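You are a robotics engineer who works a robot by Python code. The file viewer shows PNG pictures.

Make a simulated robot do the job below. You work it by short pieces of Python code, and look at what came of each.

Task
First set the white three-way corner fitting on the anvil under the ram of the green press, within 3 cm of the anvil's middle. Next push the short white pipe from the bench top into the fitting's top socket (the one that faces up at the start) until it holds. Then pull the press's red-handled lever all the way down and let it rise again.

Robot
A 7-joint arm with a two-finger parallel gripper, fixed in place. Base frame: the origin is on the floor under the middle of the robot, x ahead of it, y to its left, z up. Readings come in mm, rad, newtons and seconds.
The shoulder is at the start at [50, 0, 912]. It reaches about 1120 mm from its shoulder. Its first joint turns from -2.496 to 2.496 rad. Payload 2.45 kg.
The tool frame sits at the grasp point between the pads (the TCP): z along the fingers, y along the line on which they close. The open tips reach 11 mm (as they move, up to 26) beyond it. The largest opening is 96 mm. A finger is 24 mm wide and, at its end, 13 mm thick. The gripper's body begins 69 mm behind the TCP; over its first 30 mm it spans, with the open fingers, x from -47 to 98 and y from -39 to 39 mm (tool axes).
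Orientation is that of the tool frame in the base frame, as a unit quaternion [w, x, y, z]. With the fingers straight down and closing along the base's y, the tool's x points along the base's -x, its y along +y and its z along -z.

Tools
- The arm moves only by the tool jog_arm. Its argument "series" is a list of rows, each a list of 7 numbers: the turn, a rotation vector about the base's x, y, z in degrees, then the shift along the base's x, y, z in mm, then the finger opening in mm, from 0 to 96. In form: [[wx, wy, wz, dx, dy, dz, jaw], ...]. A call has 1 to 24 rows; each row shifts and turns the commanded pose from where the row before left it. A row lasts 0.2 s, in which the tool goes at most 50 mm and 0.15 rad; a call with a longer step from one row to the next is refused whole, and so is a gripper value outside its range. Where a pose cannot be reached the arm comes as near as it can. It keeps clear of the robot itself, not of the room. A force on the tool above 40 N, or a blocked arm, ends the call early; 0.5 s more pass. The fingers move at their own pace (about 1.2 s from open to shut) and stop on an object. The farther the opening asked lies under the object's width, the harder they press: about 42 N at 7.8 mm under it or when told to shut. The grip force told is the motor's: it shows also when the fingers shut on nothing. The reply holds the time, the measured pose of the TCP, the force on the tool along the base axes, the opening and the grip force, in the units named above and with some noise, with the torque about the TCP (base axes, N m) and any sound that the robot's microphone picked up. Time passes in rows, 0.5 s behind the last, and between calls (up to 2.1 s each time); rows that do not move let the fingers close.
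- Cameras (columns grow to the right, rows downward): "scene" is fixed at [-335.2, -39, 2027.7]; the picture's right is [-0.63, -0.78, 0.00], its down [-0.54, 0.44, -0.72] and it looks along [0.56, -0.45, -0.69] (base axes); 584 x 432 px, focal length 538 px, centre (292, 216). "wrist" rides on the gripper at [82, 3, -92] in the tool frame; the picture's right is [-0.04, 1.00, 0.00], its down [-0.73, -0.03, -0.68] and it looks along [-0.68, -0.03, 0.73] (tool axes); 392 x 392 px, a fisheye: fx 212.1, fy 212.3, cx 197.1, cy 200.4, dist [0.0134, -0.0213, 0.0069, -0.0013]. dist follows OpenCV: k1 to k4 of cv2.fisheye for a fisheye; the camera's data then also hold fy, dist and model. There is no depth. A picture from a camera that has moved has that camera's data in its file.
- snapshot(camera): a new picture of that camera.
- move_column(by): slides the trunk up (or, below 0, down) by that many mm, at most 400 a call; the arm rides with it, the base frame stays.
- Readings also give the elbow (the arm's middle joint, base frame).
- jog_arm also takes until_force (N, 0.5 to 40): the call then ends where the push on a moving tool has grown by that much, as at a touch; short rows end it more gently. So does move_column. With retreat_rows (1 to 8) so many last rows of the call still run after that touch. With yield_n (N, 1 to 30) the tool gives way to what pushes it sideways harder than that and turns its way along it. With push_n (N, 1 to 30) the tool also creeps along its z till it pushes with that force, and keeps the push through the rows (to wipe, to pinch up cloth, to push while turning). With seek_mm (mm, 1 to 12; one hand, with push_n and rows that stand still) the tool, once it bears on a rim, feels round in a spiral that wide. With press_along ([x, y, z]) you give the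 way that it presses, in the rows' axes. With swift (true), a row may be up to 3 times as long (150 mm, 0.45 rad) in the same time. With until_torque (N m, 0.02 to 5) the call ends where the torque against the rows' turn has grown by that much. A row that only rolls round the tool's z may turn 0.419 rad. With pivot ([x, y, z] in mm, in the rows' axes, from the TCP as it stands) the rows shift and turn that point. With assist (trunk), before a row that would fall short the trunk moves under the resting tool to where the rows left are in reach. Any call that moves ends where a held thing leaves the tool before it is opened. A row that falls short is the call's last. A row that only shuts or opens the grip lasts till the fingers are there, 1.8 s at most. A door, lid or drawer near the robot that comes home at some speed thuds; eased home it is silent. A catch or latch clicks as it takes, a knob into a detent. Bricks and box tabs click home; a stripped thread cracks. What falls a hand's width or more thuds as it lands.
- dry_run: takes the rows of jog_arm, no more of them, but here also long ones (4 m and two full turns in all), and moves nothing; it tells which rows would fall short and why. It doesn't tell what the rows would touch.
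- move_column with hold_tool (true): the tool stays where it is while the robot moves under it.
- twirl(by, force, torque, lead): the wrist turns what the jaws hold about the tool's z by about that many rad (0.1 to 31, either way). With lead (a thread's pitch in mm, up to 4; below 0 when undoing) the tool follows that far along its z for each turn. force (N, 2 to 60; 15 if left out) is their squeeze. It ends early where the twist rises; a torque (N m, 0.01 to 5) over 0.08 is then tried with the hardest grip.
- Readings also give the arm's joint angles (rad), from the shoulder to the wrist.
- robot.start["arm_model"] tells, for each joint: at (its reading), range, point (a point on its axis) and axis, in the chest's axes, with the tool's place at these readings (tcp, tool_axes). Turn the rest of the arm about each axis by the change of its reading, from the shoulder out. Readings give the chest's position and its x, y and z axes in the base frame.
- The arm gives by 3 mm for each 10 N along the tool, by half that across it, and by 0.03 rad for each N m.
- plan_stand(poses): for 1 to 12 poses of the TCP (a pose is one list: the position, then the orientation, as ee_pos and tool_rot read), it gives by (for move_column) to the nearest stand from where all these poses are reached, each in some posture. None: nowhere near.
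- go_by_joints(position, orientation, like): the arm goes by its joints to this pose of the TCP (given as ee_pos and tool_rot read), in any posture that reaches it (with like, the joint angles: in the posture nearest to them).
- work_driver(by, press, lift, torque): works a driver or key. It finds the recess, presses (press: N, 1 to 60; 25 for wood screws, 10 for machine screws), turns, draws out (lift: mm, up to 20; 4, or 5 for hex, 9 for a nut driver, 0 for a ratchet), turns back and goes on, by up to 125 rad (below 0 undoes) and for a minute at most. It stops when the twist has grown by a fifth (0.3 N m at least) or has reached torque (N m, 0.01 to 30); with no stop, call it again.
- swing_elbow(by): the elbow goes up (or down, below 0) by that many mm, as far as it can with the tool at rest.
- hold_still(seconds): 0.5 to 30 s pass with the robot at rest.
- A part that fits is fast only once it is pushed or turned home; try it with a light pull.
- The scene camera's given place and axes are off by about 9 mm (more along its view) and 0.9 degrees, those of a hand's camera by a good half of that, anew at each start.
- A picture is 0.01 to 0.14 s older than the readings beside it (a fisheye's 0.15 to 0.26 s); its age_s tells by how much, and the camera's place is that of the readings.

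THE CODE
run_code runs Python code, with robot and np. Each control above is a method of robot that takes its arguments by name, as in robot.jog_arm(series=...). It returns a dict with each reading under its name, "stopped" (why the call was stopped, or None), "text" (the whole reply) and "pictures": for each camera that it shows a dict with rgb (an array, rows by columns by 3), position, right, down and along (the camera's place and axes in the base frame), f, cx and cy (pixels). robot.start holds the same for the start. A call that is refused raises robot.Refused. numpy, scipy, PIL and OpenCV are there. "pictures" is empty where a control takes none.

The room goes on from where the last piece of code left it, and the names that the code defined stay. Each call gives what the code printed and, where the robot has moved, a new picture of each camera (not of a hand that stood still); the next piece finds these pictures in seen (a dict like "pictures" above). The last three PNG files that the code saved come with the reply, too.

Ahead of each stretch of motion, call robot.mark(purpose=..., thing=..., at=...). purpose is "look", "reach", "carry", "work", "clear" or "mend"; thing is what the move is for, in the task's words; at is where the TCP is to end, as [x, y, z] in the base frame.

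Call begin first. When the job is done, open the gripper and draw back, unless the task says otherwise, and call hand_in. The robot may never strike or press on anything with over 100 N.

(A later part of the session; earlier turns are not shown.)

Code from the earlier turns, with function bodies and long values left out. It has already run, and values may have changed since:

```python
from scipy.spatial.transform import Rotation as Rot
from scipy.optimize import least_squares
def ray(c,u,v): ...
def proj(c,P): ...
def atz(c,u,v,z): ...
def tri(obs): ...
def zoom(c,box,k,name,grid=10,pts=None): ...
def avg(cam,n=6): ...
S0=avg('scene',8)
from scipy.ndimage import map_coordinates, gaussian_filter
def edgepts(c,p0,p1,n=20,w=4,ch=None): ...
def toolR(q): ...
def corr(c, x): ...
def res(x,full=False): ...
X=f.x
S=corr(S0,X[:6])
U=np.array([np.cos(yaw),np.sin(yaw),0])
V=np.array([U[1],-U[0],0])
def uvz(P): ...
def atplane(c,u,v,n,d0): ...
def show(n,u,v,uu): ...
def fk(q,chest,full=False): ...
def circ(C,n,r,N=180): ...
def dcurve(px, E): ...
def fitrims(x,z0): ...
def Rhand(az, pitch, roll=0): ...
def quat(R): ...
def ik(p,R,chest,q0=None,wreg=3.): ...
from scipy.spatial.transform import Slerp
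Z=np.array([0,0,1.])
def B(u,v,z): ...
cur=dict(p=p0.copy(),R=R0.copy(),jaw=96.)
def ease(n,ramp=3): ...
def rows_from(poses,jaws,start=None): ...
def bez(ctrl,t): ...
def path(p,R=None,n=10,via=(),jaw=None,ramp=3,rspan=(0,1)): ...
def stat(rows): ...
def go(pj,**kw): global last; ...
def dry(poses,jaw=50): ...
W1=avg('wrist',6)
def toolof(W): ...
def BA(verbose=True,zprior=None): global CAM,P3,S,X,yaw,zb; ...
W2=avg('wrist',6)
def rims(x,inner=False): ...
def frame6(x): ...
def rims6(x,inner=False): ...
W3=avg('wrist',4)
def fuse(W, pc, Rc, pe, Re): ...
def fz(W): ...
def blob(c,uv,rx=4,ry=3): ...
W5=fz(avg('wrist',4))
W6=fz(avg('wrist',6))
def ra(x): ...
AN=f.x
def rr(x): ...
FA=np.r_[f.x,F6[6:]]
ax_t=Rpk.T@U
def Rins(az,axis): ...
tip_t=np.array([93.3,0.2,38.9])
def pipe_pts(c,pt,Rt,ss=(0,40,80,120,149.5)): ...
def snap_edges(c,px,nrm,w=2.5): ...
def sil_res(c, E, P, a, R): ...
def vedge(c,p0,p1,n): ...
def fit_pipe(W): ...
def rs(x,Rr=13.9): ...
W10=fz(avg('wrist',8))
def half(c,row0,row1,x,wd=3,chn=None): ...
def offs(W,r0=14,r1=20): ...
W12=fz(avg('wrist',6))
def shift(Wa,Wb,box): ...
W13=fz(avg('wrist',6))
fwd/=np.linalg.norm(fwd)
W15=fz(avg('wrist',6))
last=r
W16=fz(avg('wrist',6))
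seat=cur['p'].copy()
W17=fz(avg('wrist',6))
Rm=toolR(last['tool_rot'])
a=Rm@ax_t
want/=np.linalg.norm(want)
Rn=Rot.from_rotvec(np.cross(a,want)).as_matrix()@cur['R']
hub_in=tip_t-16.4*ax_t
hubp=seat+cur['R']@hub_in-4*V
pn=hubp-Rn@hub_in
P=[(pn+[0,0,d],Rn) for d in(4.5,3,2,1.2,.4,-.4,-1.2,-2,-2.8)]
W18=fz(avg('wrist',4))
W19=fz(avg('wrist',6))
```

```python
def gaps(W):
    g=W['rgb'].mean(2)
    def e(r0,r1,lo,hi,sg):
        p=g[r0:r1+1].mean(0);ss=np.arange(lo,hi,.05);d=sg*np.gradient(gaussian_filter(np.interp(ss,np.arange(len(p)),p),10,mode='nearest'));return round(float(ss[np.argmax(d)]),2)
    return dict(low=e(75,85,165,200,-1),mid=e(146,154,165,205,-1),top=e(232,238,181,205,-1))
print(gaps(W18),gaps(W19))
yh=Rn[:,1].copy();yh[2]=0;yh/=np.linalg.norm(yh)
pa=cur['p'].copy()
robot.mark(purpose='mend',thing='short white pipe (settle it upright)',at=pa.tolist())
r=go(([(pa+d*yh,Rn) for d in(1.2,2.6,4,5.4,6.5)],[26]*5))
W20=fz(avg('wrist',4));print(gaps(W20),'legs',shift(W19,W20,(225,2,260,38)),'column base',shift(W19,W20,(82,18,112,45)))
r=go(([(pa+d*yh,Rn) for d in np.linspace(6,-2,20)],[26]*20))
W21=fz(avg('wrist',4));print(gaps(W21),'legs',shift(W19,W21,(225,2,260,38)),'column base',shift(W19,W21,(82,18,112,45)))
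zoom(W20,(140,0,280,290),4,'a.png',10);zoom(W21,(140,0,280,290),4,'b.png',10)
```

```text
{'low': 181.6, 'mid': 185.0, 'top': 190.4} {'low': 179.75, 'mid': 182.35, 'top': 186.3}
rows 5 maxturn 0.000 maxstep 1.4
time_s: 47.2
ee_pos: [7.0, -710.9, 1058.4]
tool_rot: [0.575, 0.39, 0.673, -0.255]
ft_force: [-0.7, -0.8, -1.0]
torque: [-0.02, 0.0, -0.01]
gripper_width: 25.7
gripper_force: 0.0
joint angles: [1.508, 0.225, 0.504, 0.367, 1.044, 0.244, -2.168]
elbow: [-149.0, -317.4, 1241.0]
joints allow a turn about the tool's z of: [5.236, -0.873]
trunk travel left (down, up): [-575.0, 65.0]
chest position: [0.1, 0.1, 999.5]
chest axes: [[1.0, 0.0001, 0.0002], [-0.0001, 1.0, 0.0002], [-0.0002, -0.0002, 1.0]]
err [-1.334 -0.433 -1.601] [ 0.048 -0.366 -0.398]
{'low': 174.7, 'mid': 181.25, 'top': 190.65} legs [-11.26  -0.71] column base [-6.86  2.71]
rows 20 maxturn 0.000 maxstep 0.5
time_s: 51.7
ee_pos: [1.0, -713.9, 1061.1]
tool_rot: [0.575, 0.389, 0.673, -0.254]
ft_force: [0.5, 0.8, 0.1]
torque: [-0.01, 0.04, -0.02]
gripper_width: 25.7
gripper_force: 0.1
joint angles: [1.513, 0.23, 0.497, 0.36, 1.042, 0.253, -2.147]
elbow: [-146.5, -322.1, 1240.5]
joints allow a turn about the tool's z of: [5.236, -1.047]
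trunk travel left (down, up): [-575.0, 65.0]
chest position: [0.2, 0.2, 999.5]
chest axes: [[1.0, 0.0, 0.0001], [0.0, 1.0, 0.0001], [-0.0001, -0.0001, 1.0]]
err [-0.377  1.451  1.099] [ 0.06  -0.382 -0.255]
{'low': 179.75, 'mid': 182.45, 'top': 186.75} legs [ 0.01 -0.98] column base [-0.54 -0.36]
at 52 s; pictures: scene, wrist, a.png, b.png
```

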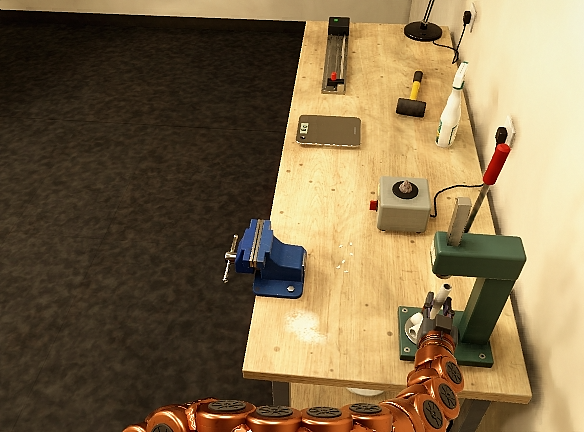

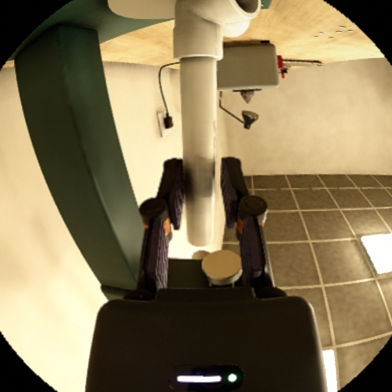

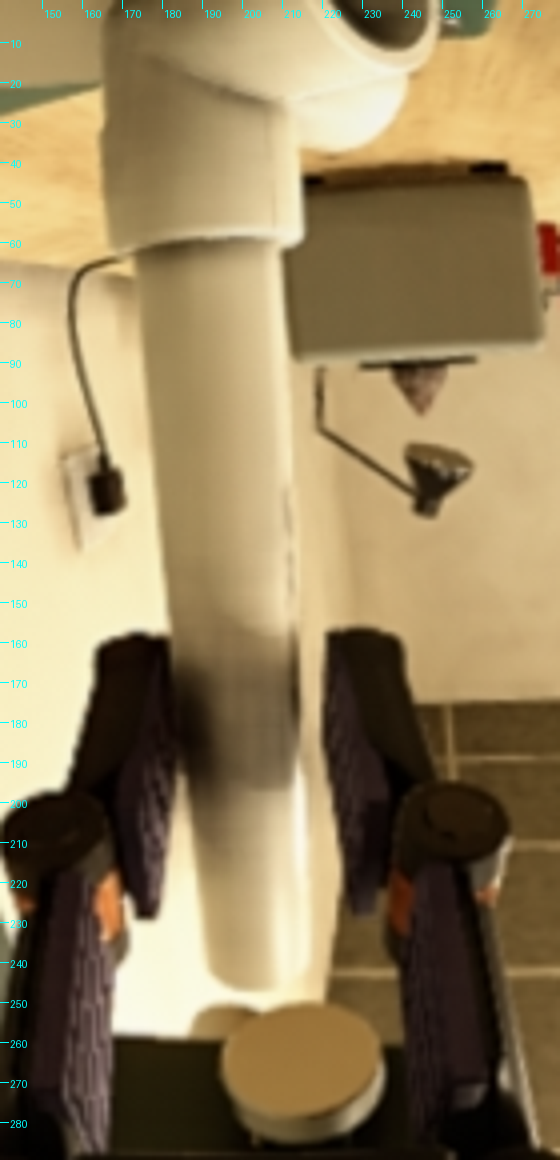

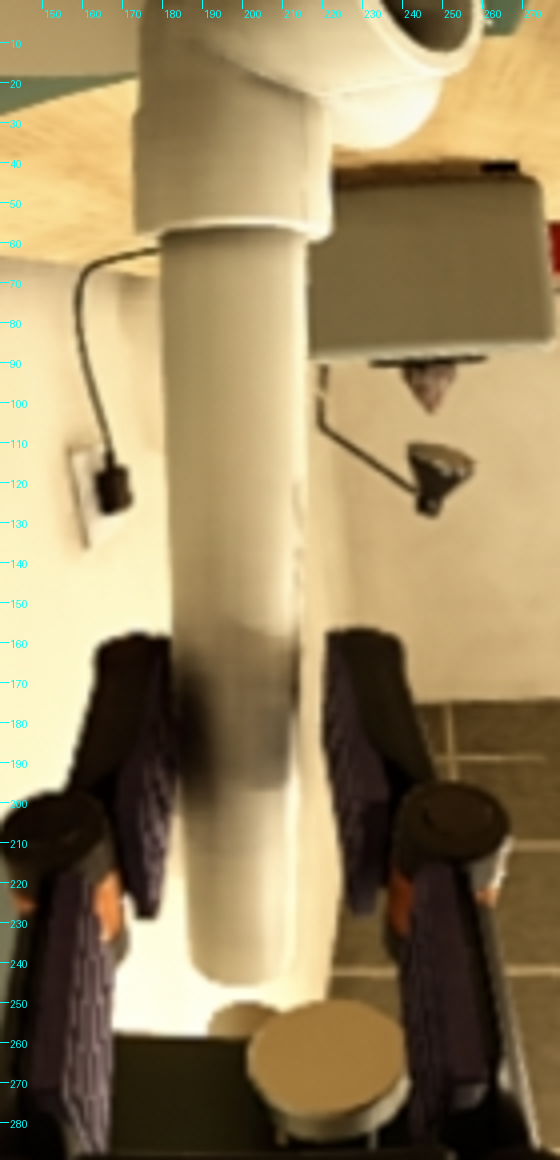

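```python
def fit_axis(W,rows,rimrow,legc):
    c=corr(W,X[6:12]);g=W['rgb']
    def e(r,lo,hi,chn):
        p=g[r-1:r+2,:,chn].mean(0);ss=np.arange(lo,hi,.05);d=np.gradient(gaussian_filter(np.interp(ss,np.arange(len(p)),p),10,mode='nearest'));return (ss[np.argmin(d)],r)
    EL=np.array([e(r,160,179,0) for r in rows]);ER=np.array([e(r,EL[:,0].mean()+46,EL[:,0].mean()+52,2) for r in rows])
    mid=(EL+ER)/2;n=np.cross(ray(c,np.polyval(np.polyfit(mid[:,1],mid[:,0],1),rows[0]),rows[0]),ray(c,np.polyval(np.polyfit(mid[:,1],mid[:,0],1),rows[-1]),rows[-1]))
    n=uvz(n);lv=-(n[2]+n[0]*-0.02)/n[1]
    # far leg outline
    ang=np.radians(np.linspace(20,100,9));nr=np.stack([np.cos(ang),np.sin(ang)],1);El=snap_edges(W,np.array(legc)+18*nr,nr,4)
    El=El[El[:,1]>1.5]
    rimc=np.array([np.polyval(np.polyfit(mid[:,1],mid[:,0],1),rimrow),rimrow])
    def r(x):
        a=B(-0.02,x[2],1);rv=np.cross(Z,a/np.linalg.norm(a));xx=np.r_[B(u0,x[0],x[1]),rv[:2],x[3],13.8,33.8,11.2]
        R_=rims6(xx);return np.r_[3*(proj(c,R_[0].mean(0))-rimc),dcurve(proj(c,R_[2]),El),(x[3]-FA[5])/.01]
    pt,Rt=toolof(W);u0=uvz(pt+Rt@hub_in)[0]
    f=least_squares(r,[500,943,.1,FA[5]])
    return round(lv,3),f.x.round(3),np.abs(f.fun).max().round(1)
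for n,W,rows,rr_,lc in [('W10',W10,range(13,26),27.6,(230,-6)),('W12',W12,range(14,28),29.7,(235,-4)),('W13',W13,range(13,27),28.7,(233,-5)),('W15',W15,range(13,27),28.9,(231,-5)),('W16',W16,range(37,55),57.3,(232,18.5)),('W18',W18,range(37,55),57.3,(232,18.5)),('W19',W19,range(37,55),57.7,(231.5,19.5)),('W20',W20,range(37,56),60,(220.5,18.5)),('W21',W21,range(37,55),57,(231.5,18.5))]:
    print(n,fit_axis(W,list(rows),rr_,lc),uvz(toolof(W)[1]@ax_t))
```

```text
W10 (np.float64(0.123), array([499.508, 946.32 ,   0.104,   1.584]), np.float64(1.7)) [-0.002  0.101  0.995]
W12 (np.float64(0.114), array([497.434, 946.852,   0.094,   1.584]), np.float64(1.8)) [-0.003  0.101  0.995]
W13 (np.float64(0.125), array([498.08 , 946.966,   0.105,   1.584]), np.float64(1.9)) [-0.004  0.101  0.995]
W15 (np.float64(0.127), array([499.946, 946.817,   0.101,   1.584]), np.float64(1.8)) [-0.002  0.101  0.995]
W16 (np.float64(0.096), array([498.931, 945.286,   0.102,   1.559]), np.float64(5.1)) [-0.022  0.103  0.994]
W18 (np.float64(0.094), array([496.383, 944.945,   0.098,   1.557]), np.float64(5.8)) [-0.015  0.104  0.995]
W19 (np.float64(0.127), array([495.886, 945.167,   0.122,   1.553]), np.float64(6.9)) [-0.015  0.104  0.994]
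W20 (np.float64(0.071), array([496.055, 945.584,   0.038,   1.558]), np.float64(4.8)) [-0.016  0.104  0.994]
W21 (np.float64(0.128), array([496.045, 945.897,   0.117,   1.559]), np.float64(5.5)) [-0.016  0.104  0.994]
at 52 s; pictures: none, as the robot has not moved
```

```python
r=go(([(pa+d*yh,Rn) for d in np.linspace(-2.4,-4.8,7)],[26]*7))
W22=fz(avg('wrist',4));print(gaps(W22),'legs',shift(W21,W22,(225,2,260,38)),'column base',shift(W21,W22,(82,18,112,45)))
zoom(W22,(140,0,280,290),5,'b.png',10)
```

```text
rows 7 maxturn 0.000 maxstep 0.4
time_s: 53.1
ee_pos: [-0.3, -716.5, 1060.7]
tool_rot: [0.575, 0.389, 0.673, -0.254]
ft_force: [-0.6, 0.6, 0.2]
torque: [0.05, -0.01, 0.02]
gripper_width: 25.7
gripper_force: 0.0
joint angles: [1.515, 0.232, 0.496, 0.358, 1.042, 0.255, -2.142]
elbow: [-153.4, -321.7, 1237.1]
joints allow a turn about the tool's z of: [5.236, -1.047]
trunk travel left (down, up): [-575.0, 65.0]
chest position: [0.2, 0.2, 999.5]
chest axes: [[1.0, 0.0, 0.0001], [0.0, 1.0, 0.0001], [-0.0001, -0.0001, 1.0]]
err [0.614 0.46  0.699] [ 0.06  -0.382 -0.255]
{'low': 181.75, 'mid': 183.3, 'top': 186.25} legs [ 3.07 -0.4 ] column base [ 2.47 -1.28]
at 53 s; pictures: scene, wrist, b.png
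```

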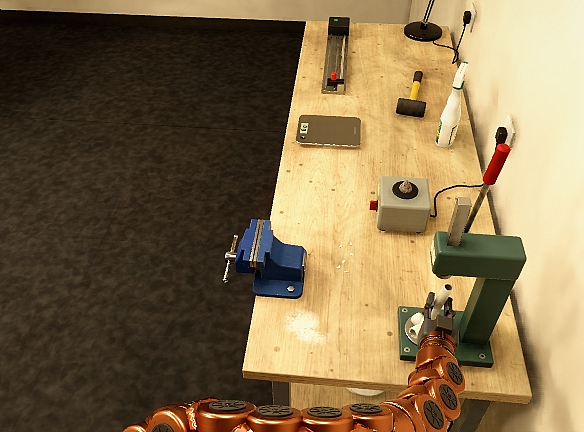

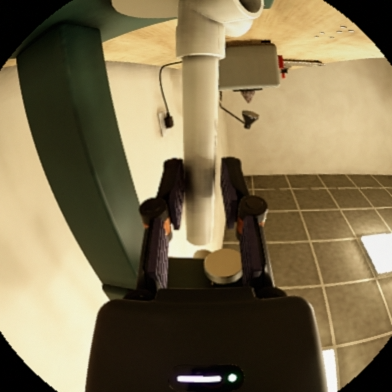

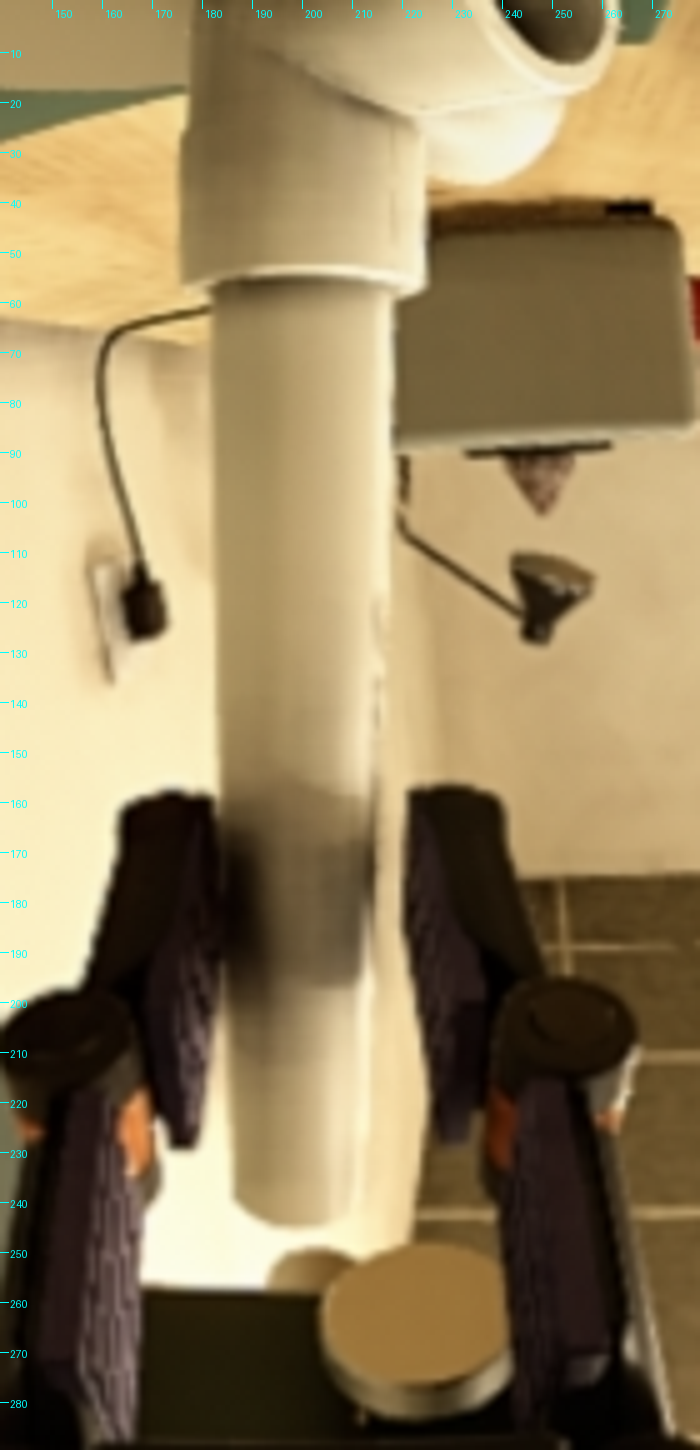

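```python
print(fit_axis(W22,list(range(36,54)),56,(234.5,18)))
def pipe_line(W):
    c=corr(W,X[6:12]);g=W['rgb']
    def e(r,lo,hi):
        p=g[r-2:r+3,:,1].mean(0);ss=np.arange(lo,hi,.05);d=np.gradient(gaussian_filter(np.interp(ss,np.arange(len(p)),p),10,mode='nearest'));return (ss[np.argmin(d)],r)
    E=np.array([e(r,168,192) for r in range(76,155,6)]+[e(r,182,194) for r in(222,228,234)])
    pt,Rt=toolof(W);h=uvz(pt+Rt@hub_in)
    def r(x):
        a=B(-.015,x[1],1);a/=np.linalg.norm(a);return sil_res(c,E,B(h[0],x[0],h[2]),a,10.4)
    return least_squares(r,[h[1],.1]).x
for n,W in [('18',W18),('19',W19),('20',W20),('21',W21),('22',W22)]:print(n,pipe_line(W))
# column: front-near and front-far edges, rear-near edge
def colfit():
    obs=[]
    # edge id 0: front/near(-u), 1: front/far(+u), 2: rear/near
    obs+=[(CAM['W2'],0,e) for e in vedge(W2,(220.3,185),(222,275),5)]+[(CAM['W2'],1,e) for e in vedge(W2,(243,205),(243.5,275),5)]
    obs+=[(CAM['W6'],1,e) for e in vedge(W6,(204.5,145),(207.5,280),6)]+[(CAM['W6'],0,e) for e in vedge(W6,(167,141),(167.3,156),3)]
    obs+=[(CAM['W5'],1,e) for e in vedge(W5,(208,200),(209.3,255),4)]
    obs+=[(S,1,e) for e in vedge(S0,(475,281),(464.3,307),5)]+[(S,0,e) for e in vedge(S0,(483.5,281),(470,316),5)]+[(S,2,e) for e in vedge(S0,(504,306),(491,335),5)]
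    def r(x):
        o=[]
        for c,k,e in obs:
            P=B(*[(x[0],x[2]),(x[1],x[2]),(x[0],x[3])][k],1000);n=np.cross(P-c['position'],Z);o.append(ray(c,*e)@n/np.linalg.norm(n)*c['f'])
        return np.array(o)
    f=least_squares(r,[506,554,584,645],loss='soft_l1');print('column u0,u1,v0,v1',f.x,f.fun.round(1));return f.x
COL=colfit()
c=corr(W22,X[6:12])
pts=[proj(c,B(u,v,z)) for u,v in[(COL[0],COL[2]),(COL[1],COL[2]),(COL[0],COL[3])] for z in range(924,1180,12)]
zoom(W22,(0,0,300,310),4,'a.png',20,np.vstack([pts,proj(c,circ(AN[:3],Z,AN[3]))[::4]]))
S22=avg('scene',4)
zoom(S22,(395,255,520,370),10,'b.png',10,[proj(S,B(u,v,z)) for u,v in[(COL[0],COL[2]),(COL[1],COL[2]),(COL[0],COL[3])] for z in range(924,1180,12)])
```

```text
(np.float64(0.138), array([496.809, 945.057,   0.119,   1.563]), np.float64(5.4))
18 [495.884   0.106]
19 [495.4     0.127]
20 [494.809   0.068]
21 [495.635   0.123]
22 [495.934   0.14 ]
column u0,u1,v0,v1 [504.913 553.901 583.384 641.441] [ 0.6  2.8  0.7  0.4  0.3  0.1  0.3  0.4 -0.   0.5 -0.1  0.   0.2 -0.   0.1 -0.1 -0.5 -0.4 -0.3 -0.3 -0.1 -0.3 -0.3  0.3  0.5  0.3  0.4  0.6 -0.7
 -0.6 -0.3 -0.6 -0.3 -0.1  0.1 -0.1  0.   0. ]
at 53 s; pictures: a.png, b.png
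```

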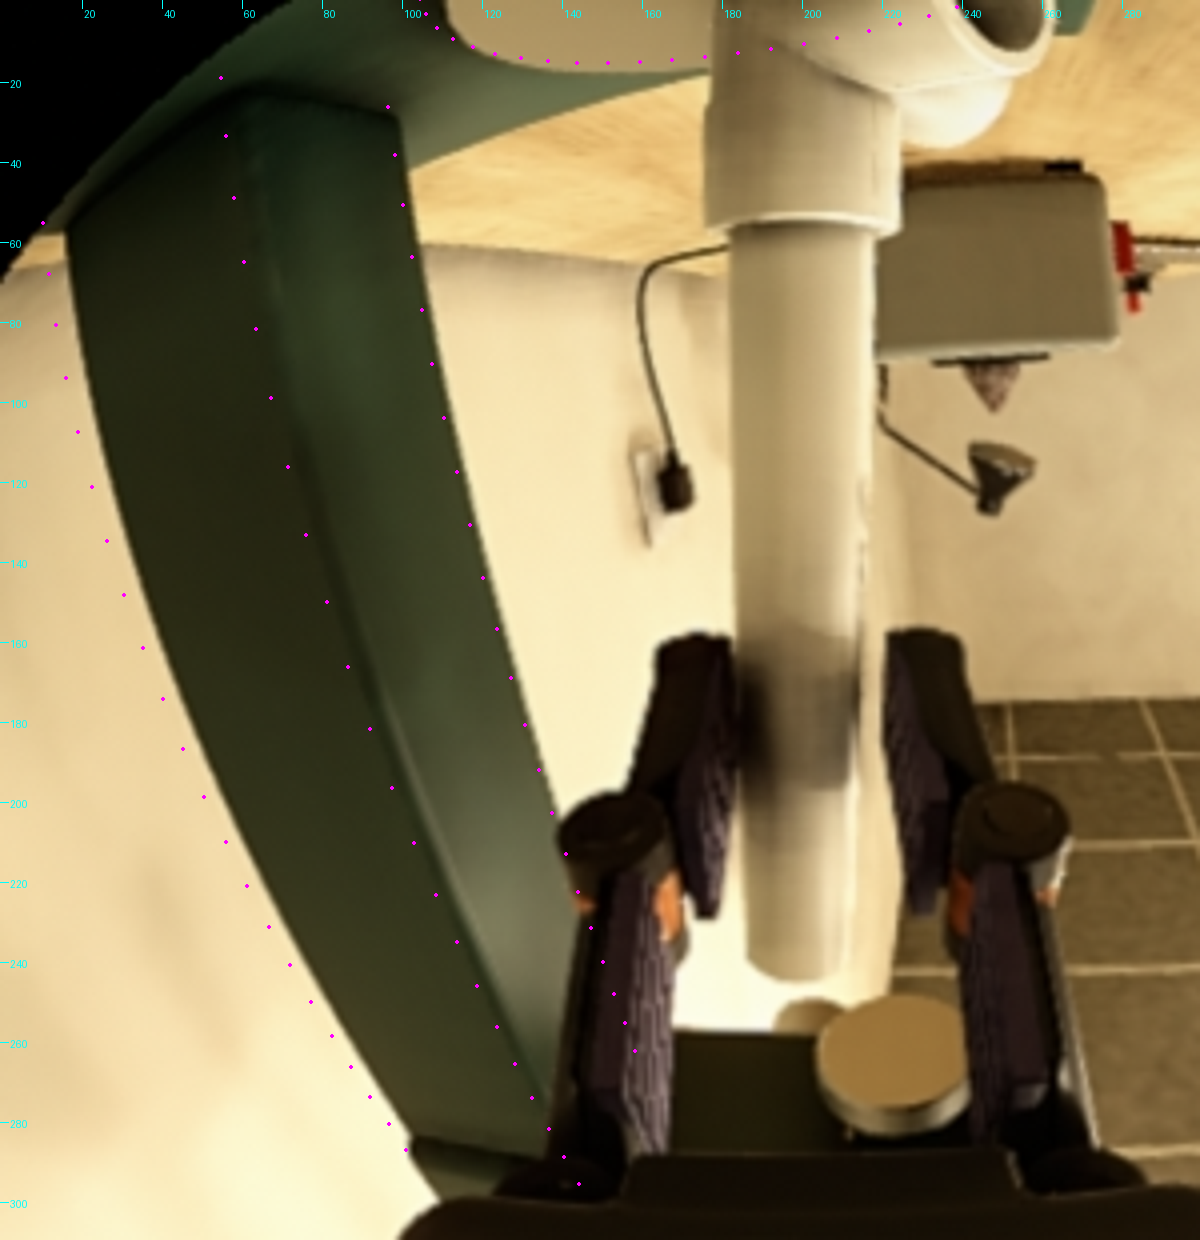

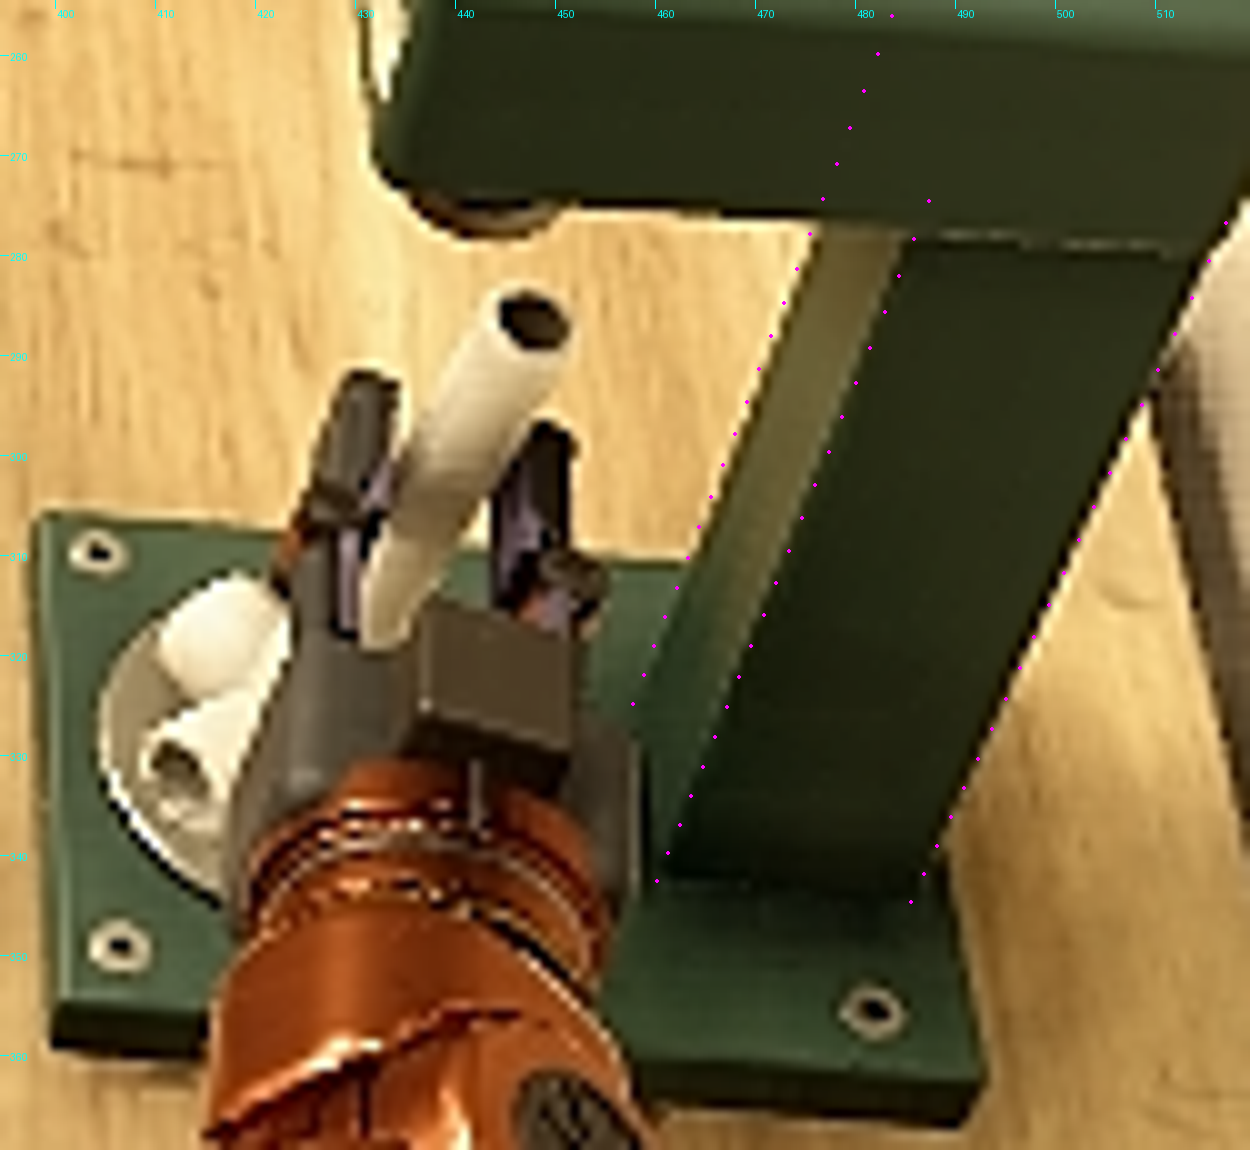

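```python
def lateral(W,c,l0,l1,r0,r1,n=8):
    EL=vedge(W,l0,l1,n);ER=vedge(W,r0,r1,n);m=(EL+ER)/2;k=np.polyfit(m[:,1],m[:,0],1)
    nn=np.cross(ray(c,np.polyval(k,l0[1]),l0[1]),ray(c,np.polyval(k,l1[1]),l1[1]));nn/=np.linalg.norm(nn)
    return round(np.degrees(np.arctan2(nn[1],nn[0])),1),round(-nn[2],3)
print('W2',lateral(W2,CAM['W2'],(185,129),(184,142),(218.7,129),(219.3,142)))
print('W3',lateral(W3,CAM['W3'],(179,163),(179.6,188),(224.8,163),(224.7,188)))
print('W6',lateral(W6,CAM['W6'],(183.5,118),(183,134),(215.2,118),(215.5,134)))
print('W1',lateral(W1,CAM['W1'],(112.5,138),(110.5,147),(128.5,139),(127.5,148)))
zoom(W22,(165,0,275,70),13,'a.png',5)
zoom(S22,(402,275,462,345),18,'b.png',5)
```

```text
W2 (np.float64(138.9), np.float64(0.055))
W3 (np.float64(135.4), np.float64(-0.055))
W6 (np.float64(147.0), np.float64(0.023))
W1 (np.float64(142.2), np.float64(0.041))
at 53 s; pictures: a.png, b.png
```

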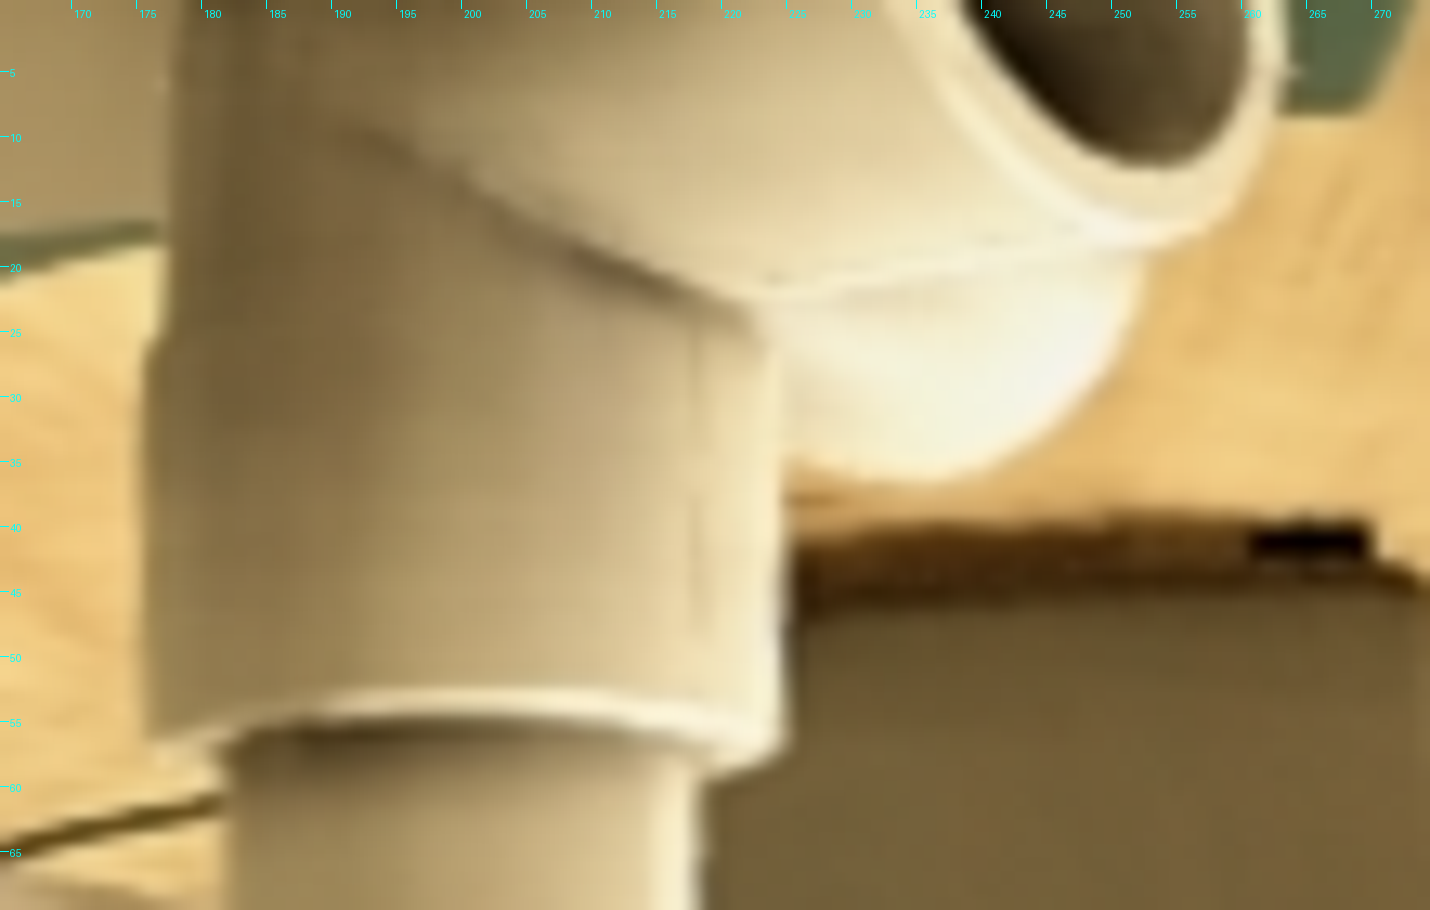

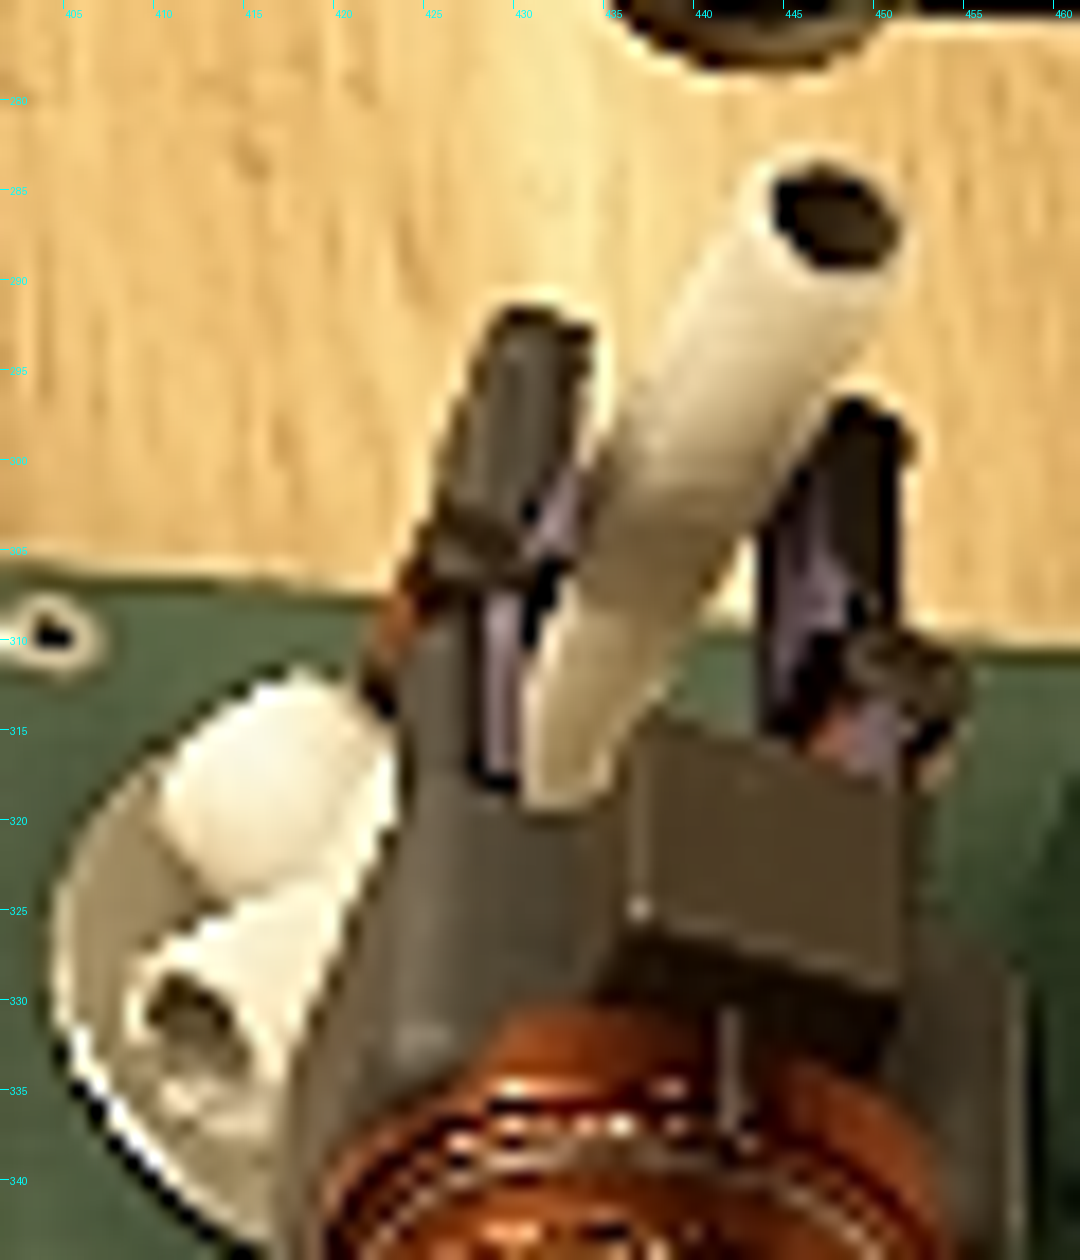

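```python
def asm(x):
    a=B(x[3],x[4],1);a/=np.linalg.norm(a);w=np.cross(Z,a);rv=w/np.linalg.norm(w)*np.arccos(a[2])
    xx=np.r_[B(*x[:3]),rv[:2],x[5],13.8,33.8,11.1];return xx,a
def colres(c,E,u,v):
    n=np.cross(B(u,v,1000)-c['position'],Z);n/=np.linalg.norm(n);return np.array([ray(c,*e)@n*c['f'] for e in E])
Ec1=vedge(W22,(101.5,42),(109,85),5);Ec1=np.vstack([Ec1,vedge(W22,(116,120),(135,195),6)])
Ec2=np.vstack([vedge(W22,(17,70),(23.5,105),4),vedge(W22,(42,165),(68,227),2)])
Ean=snap_edges(W22,np.array([(111,1.5),(117,11),(130,15.7),(150,17),(170,17)]),[np.array(n)/np.linalg.norm(n) for n in[(1,0),(1,-1),(.2,-1),(0,1),(0,1)]])
def rj(x):
    xx,a=asm(x);c=corr(W22,X[6:12]+x[6:12]);Ro=rims6(xx);Ri_=rims6(xx,True);C=xx[:3];top=C+165.9*a
    return np.r_[dcurve(proj(c,Ro[1]),np.array([(263.3,3),(260,15),(253,18.5),(240,11.5)])),dcurve(proj(c,Ri_[1]),np.array([(260.7,2),(253,12.7),(244,7.7),(239,1)])),
      dcurve(proj(c,Ro[2]),np.array([(252.7,21),(248,30),(241,35),(234,36.7)])),2*(proj(c,Ro[0].mean(0))-[200.3,56.2]),
      dcurve(proj(c,circ(top,a,10.5)),np.array([(186.2,237),(199,245),(190,242.5)])),
      3*(proj(S,top)-[447.8,286.6]),2*(proj(S,Ro[1].mean(0))-[412.8,332.4]),dcurve(proj(S,Ro[2]),np.array([(410.4,319),(413.5,314.5),(418,311.7)])),
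      colres(c,Ec1,COL[1],COL[2])*.5,colres(c,Ec2,COL[0]+1.5,COL[3]-1)*.3,dcurve(proj(c,circ(AN[:3]+[0,0,.7],Z,47.8)),Ean),x[6:9]/.006,x[9:12]/3]
f=least_squares(rj,np.r_[528,498,943,-.015,.14,1.4,np.zeros(6)],x_scale='jac');sd=np.sqrt(np.diag(np.linalg.inv(f.jac.T@f.jac)))*.6
print(f.x[:6],np.degrees(f.x[5]),sd[:6]);print(f.fun.round(1));AS=f.x[:6]
c=corr(W22,X[6:12]+f.x[6:12]);c0=corr(W22,X[6:12]);print('cam shift',uvz(c['position']-c0['position']),np.degrees(f.x[6:9]))
xx,a=asm(AS)
zoom(W22,(165,0,275,70),10,'a.png',5,np.vstack([proj(c,r)[::4] for r in rims6(xx)]))
```

```text
[528.605 497.868 941.65   -0.031   0.14    1.428] 81.79006907712466 [0.781 0.452 0.555 0.004 0.003 0.008]
[ 0.4  0.2  0.7  1.6  0.4 -0.5 -0.6 -0.4 -0.2 -0.   0.2 -0.1  0.5  0.   0.7  0.2  0.6 -0.2 -0.8  0.1  0.   0.3  0.1 -0.1  0.3  0.4  0.3  0.4  0.5
  0.4  0.3  0.5  0.5  0.4  0.4  0.1  0.1  0.1  0.1  0.1  0.1 -0.7 -0.5 -0.8 -0.8  1.7  0.1  1.  -0.4 -1.  -0.3 -1. ]
cam shift [-2.513  2.281 -2.591] [ 0.03   0.336 -0.132]
at 53 s; pictures: a.png
```

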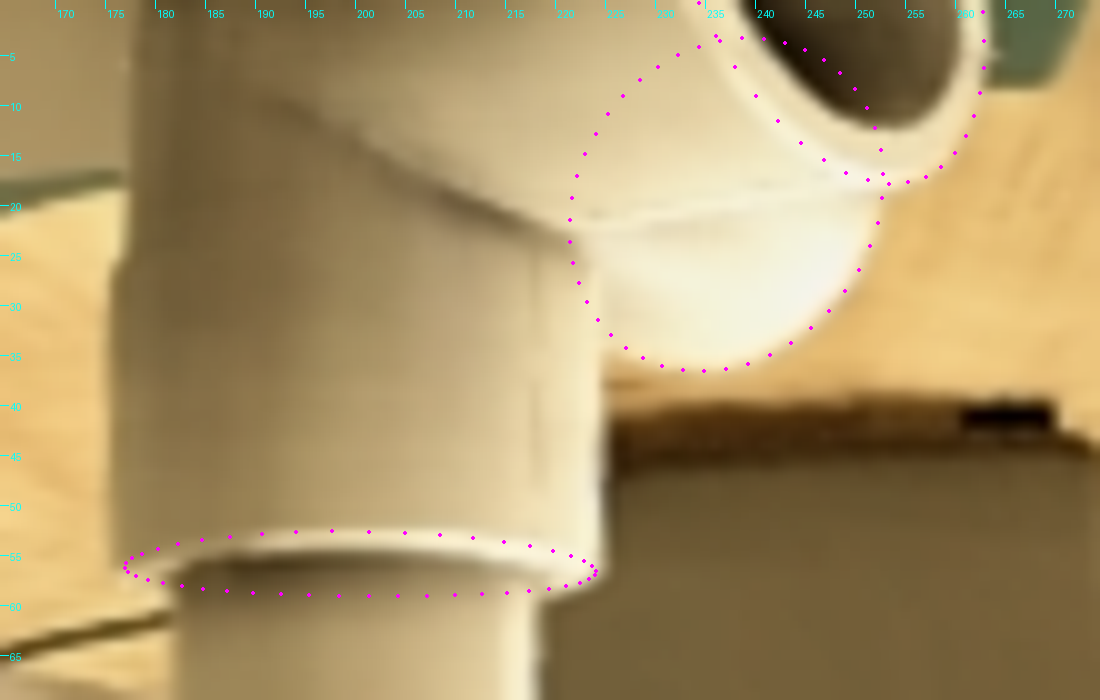

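```python
an=Rn@ax_t
plow=pa-38*an+3*fwd
robot.mark(purpose='mend',thing='short white pipe (grip lower, to rest it against the press column)',at=plow.tolist())
P,J=path(plow,Rn,n=8,jaw=26);P+=[P[-1]];J+=[15]
r=go((P,J))
W23=fz(avg('wrist',6));S23=avg('scene',4)
zoom(W23,(90,0,290,300),5,'a.png',10)
zoom(S23,(402,275,462,345),14,'b.png',5)
```

```text
rows 9 maxturn 0.000 maxstep 7.5
time_s: 55.6
ee_pos: [9.3, -714.3, 1021.5]
tool_rot: [0.573, 0.388, 0.675, -0.256]
ft_force: [-0.6, -0.5, 1.4]
torque: [0.02, -0.02, 0.02]
gripper_width: 21.4
gripper_force: 24.3
joint angles: [1.501, 0.25, 0.513, 0.367, 1.107, 0.255, -2.267]
elbow: [-147.7, -328.6, 1215.5]
joints allow a turn about the tool's z of: [5.411, -0.873]
trunk travel left (down, up): [-575.0, 65.0]
chest position: [0.0, 0.6, 996.8]
chest axes: [[1.0, -0.0001, 0.0001], [0.0001, 1.0, 0.0001], [-0.0001, -0.0001, 1.0]]
err [ 1.582  0.007 -0.653] [-0.014  0.023 -0.278]
at 56 s; pictures: scene, wrist, a.png, b.png
```

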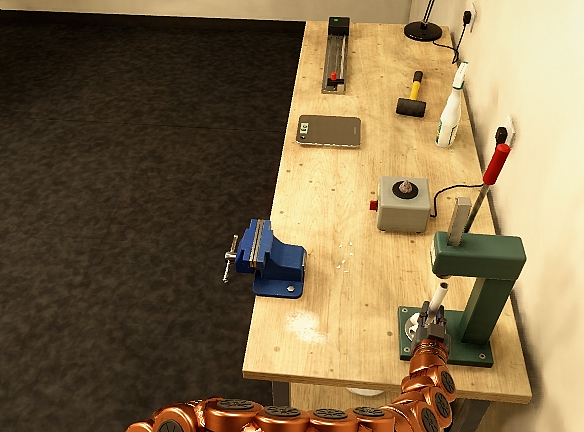

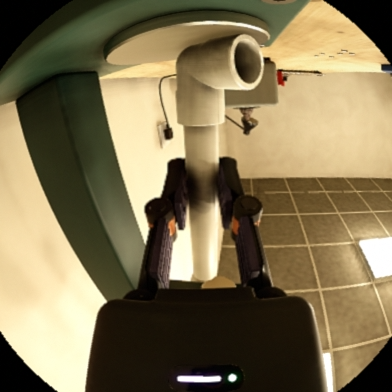

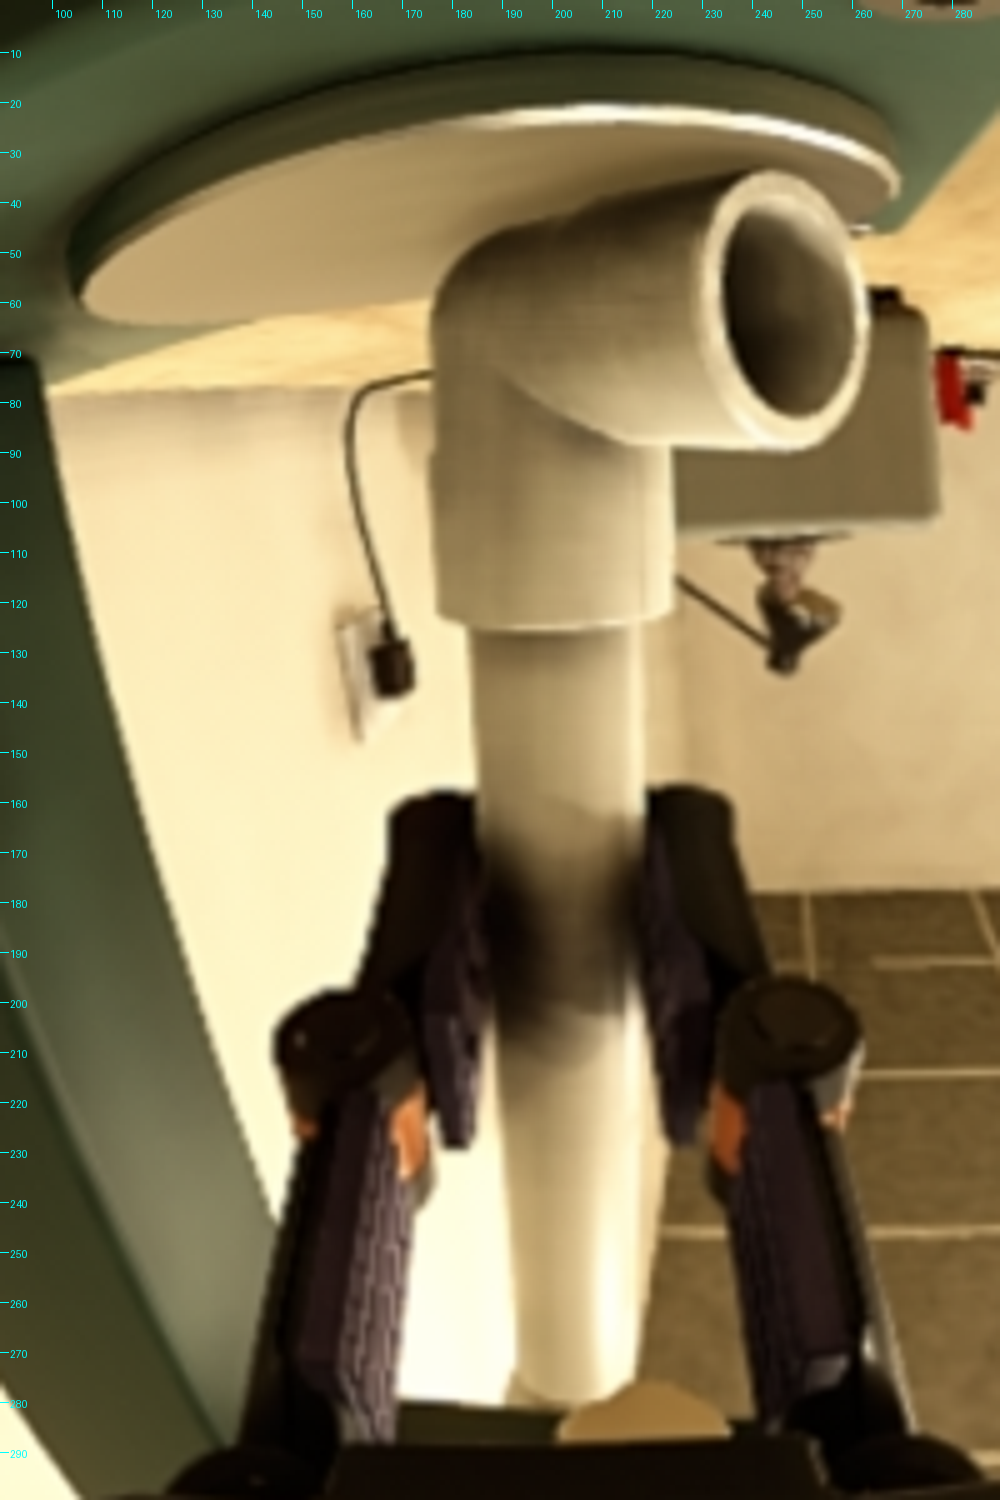

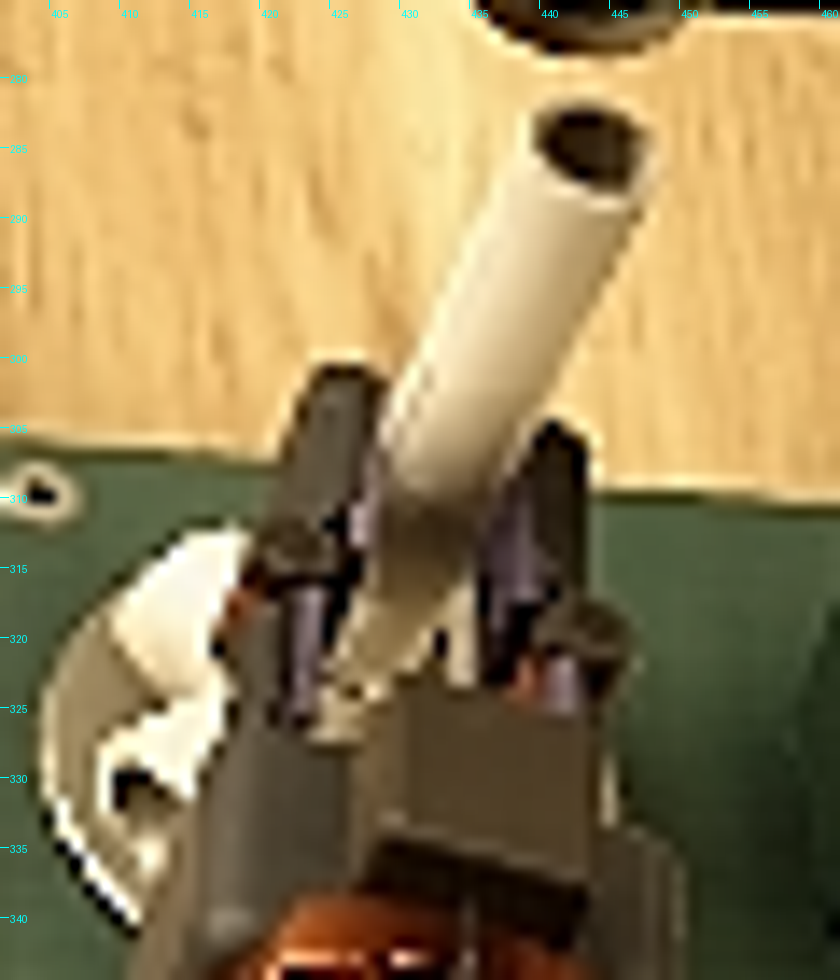

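```python
Ec1=vedge(W23,(100.5,85),(136,215),10)
Ean=np.array([(105.8,57),(122,64.7),(150,32),(210,21.3),(250,26),(269.6,37),(165,60.7)])
def rj(x):
    xx,a=asm(x);c=corr(W23,X[6:12]+x[6:12]);Ro=rims6(xx);Ri_=rims6(xx,True);C=xx[:3];top=C+165.9*a
    return np.r_[dcurve(proj(c,Ro[1]),np.array([(243.5,33.6),(263.3,64),(248.5,89.6),(229.8,58)])),dcurve(proj(c,Ri_[1]),np.array([(234.3,58),(261,64),(249.5,83.2)])),
      2*(proj(c,Ro[0].mean(0))-[200.6,121]),dcurve(proj(c,Ro[0]),np.array([(200,125.7)])),sil_res(c,[(176.3,110),(224.2,110),(176,70)][:2],C,a,13.7),
      dcurve(proj(c,circ(top,a,10.5)),np.array([(192.5,270),(216.6,270),(204,280)])),
      3*(proj(S,top)-[443.6,285]),2*(proj(S,Ro[1].mean(0))-[412.6,332.6]),dcurve(proj(S,Ro[2]),np.array([(409.5,319),(412.5,314.7),(416.5,312)])),
      colres(c,Ec1,COL[1],COL[2])*.5,dcurve(proj(c,circ(AN[:3]+[0,0,.7],Z,47.8)),Ean),x[6:9]/.006,x[9:12]/3]
f=least_squares(rj,np.r_[528,498,943,-.015,.1,1.4,np.zeros(6)],x_scale='jac');sd=np.sqrt(np.diag(np.linalg.inv(f.jac.T@f.jac)))*.6
print(f.x[:6],np.degrees(f.x[5]),sd[:6]);print(f.fun.round(1));AS=f.x[:6];dC23=f.x[6:12]
c=corr(W23,X[6:12]+dC23);c0=corr(W23,X[6:12]);print('cam shift',uvz(c['position']-c0['position']),np.degrees(f.x[6:9]))
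xx,a=asm(AS);C,D=frame6(xx)
# assembly in the camera frame (stays fixed while gripped)
Cm=np.array([c['right'],c['down'],c['along']]);hub_c=Cm@(C-c['position']);D_c=[Cm@d for d in D]
C0=np.array([c0['right'],c0['down'],c0['along']]);pt,Rt=toolof(W23)
hub_tool=Rt.T@(c0['position']+C0.T@hub_c-pt);print('hub in tool',hub_tool,'axis in tool',Rt.T@C0.T@D_c[0])
# target
th=np.radians(17.0);a2=B(.012,np.sin(th),np.cos(th));a2/=np.linalg.norm(a2)
xx2,_=asm([0,0,0,a2@U/a2[2],a2@V/a2[2],np.radians(65)]);D2=frame6(xx2)[1];print('leg rises',D2[1][2],D2[2][2],'now',D[1][2],D[2][2])
dR=np.array(D2).T@np.array(D);Rl=dR@cur['R']
hub_new=cur['p']+cur['R']@hub_tool+B(527.5-AS[0],523.5-AS[1],0);pl=hub_new-Rl@hub_tool
print(uvz(pl),'z',uvz(Rl[:,2]),np.degrees(Rot.from_matrix(dR).magnitude()))
for n,t in dict(tip1=(-12,-26,25.5),tip2=(12,-26,25.5),knuckle=(-15,-38,-22),cam=(100,0,-100),body=(-47,-39,-69)).items():print(n,uvz(pl+Rl@t))
dry([(cur['p']+[0,0,3],cur['R']),(pl+[0,0,3],Rl),(pl,Rl),(pl-50*Rl[:,2],Rl)],15)
print(ik(pl,Rl,np.array(last['chest position']),last['joint angles']))
```

```text
[526.509 496.745 943.291  -0.009   0.094   1.418] 81.2634328466037 [0.603 0.281 0.261 0.004 0.003 0.008]
[ 0.2 -0.1  0.6  0.3 -0.3  0.3 -0.3  0.1 -0.  -0.5  0.4  0.4 -1.2 -0.7  0.5  0.7 -0.7 -0.5  0.4 -0.1 -0.3 -0.5  0.3  0.3  0.3  0.  -0.1 -0.1 -0.1
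  0.1  0.4  0.4 -1.2  0.4 -0.2  1.2  0.2  0.   0.4  0.1  0.1 -0.2 -1.  -0.  -0.7]
cam shift [-2.391  2.459 -1.605] [ 0.037  0.023 -0.078]
hub in tool [71.987 -0.227 32.71 ] axis in tool [-0.978  0.003 -0.207]
leg rises 0.2788000329655381 0.08878866529792473 now 0.07011876753209925 0.06317632293744879
[ 514.792  537.291 1021.363] z [ 0.875  0.349 -0.334] 20.089596607213142
tip1 [ 527.949  573.029 1016.894]
tip2 [523.276 563.973 995.165]
knuckle [ 481.641  567.852 1032.323]
cam [407.78  464.611 964.215]
body [ 446.283  564.359 1076.726]
every row is in reach
(array([ 1.608,  0.327,  0.349,  0.286,  1.295,  0.244, -1.844]), np.float64(0.10141545724115365))
at 56 s; pictures: scene, wrist
```

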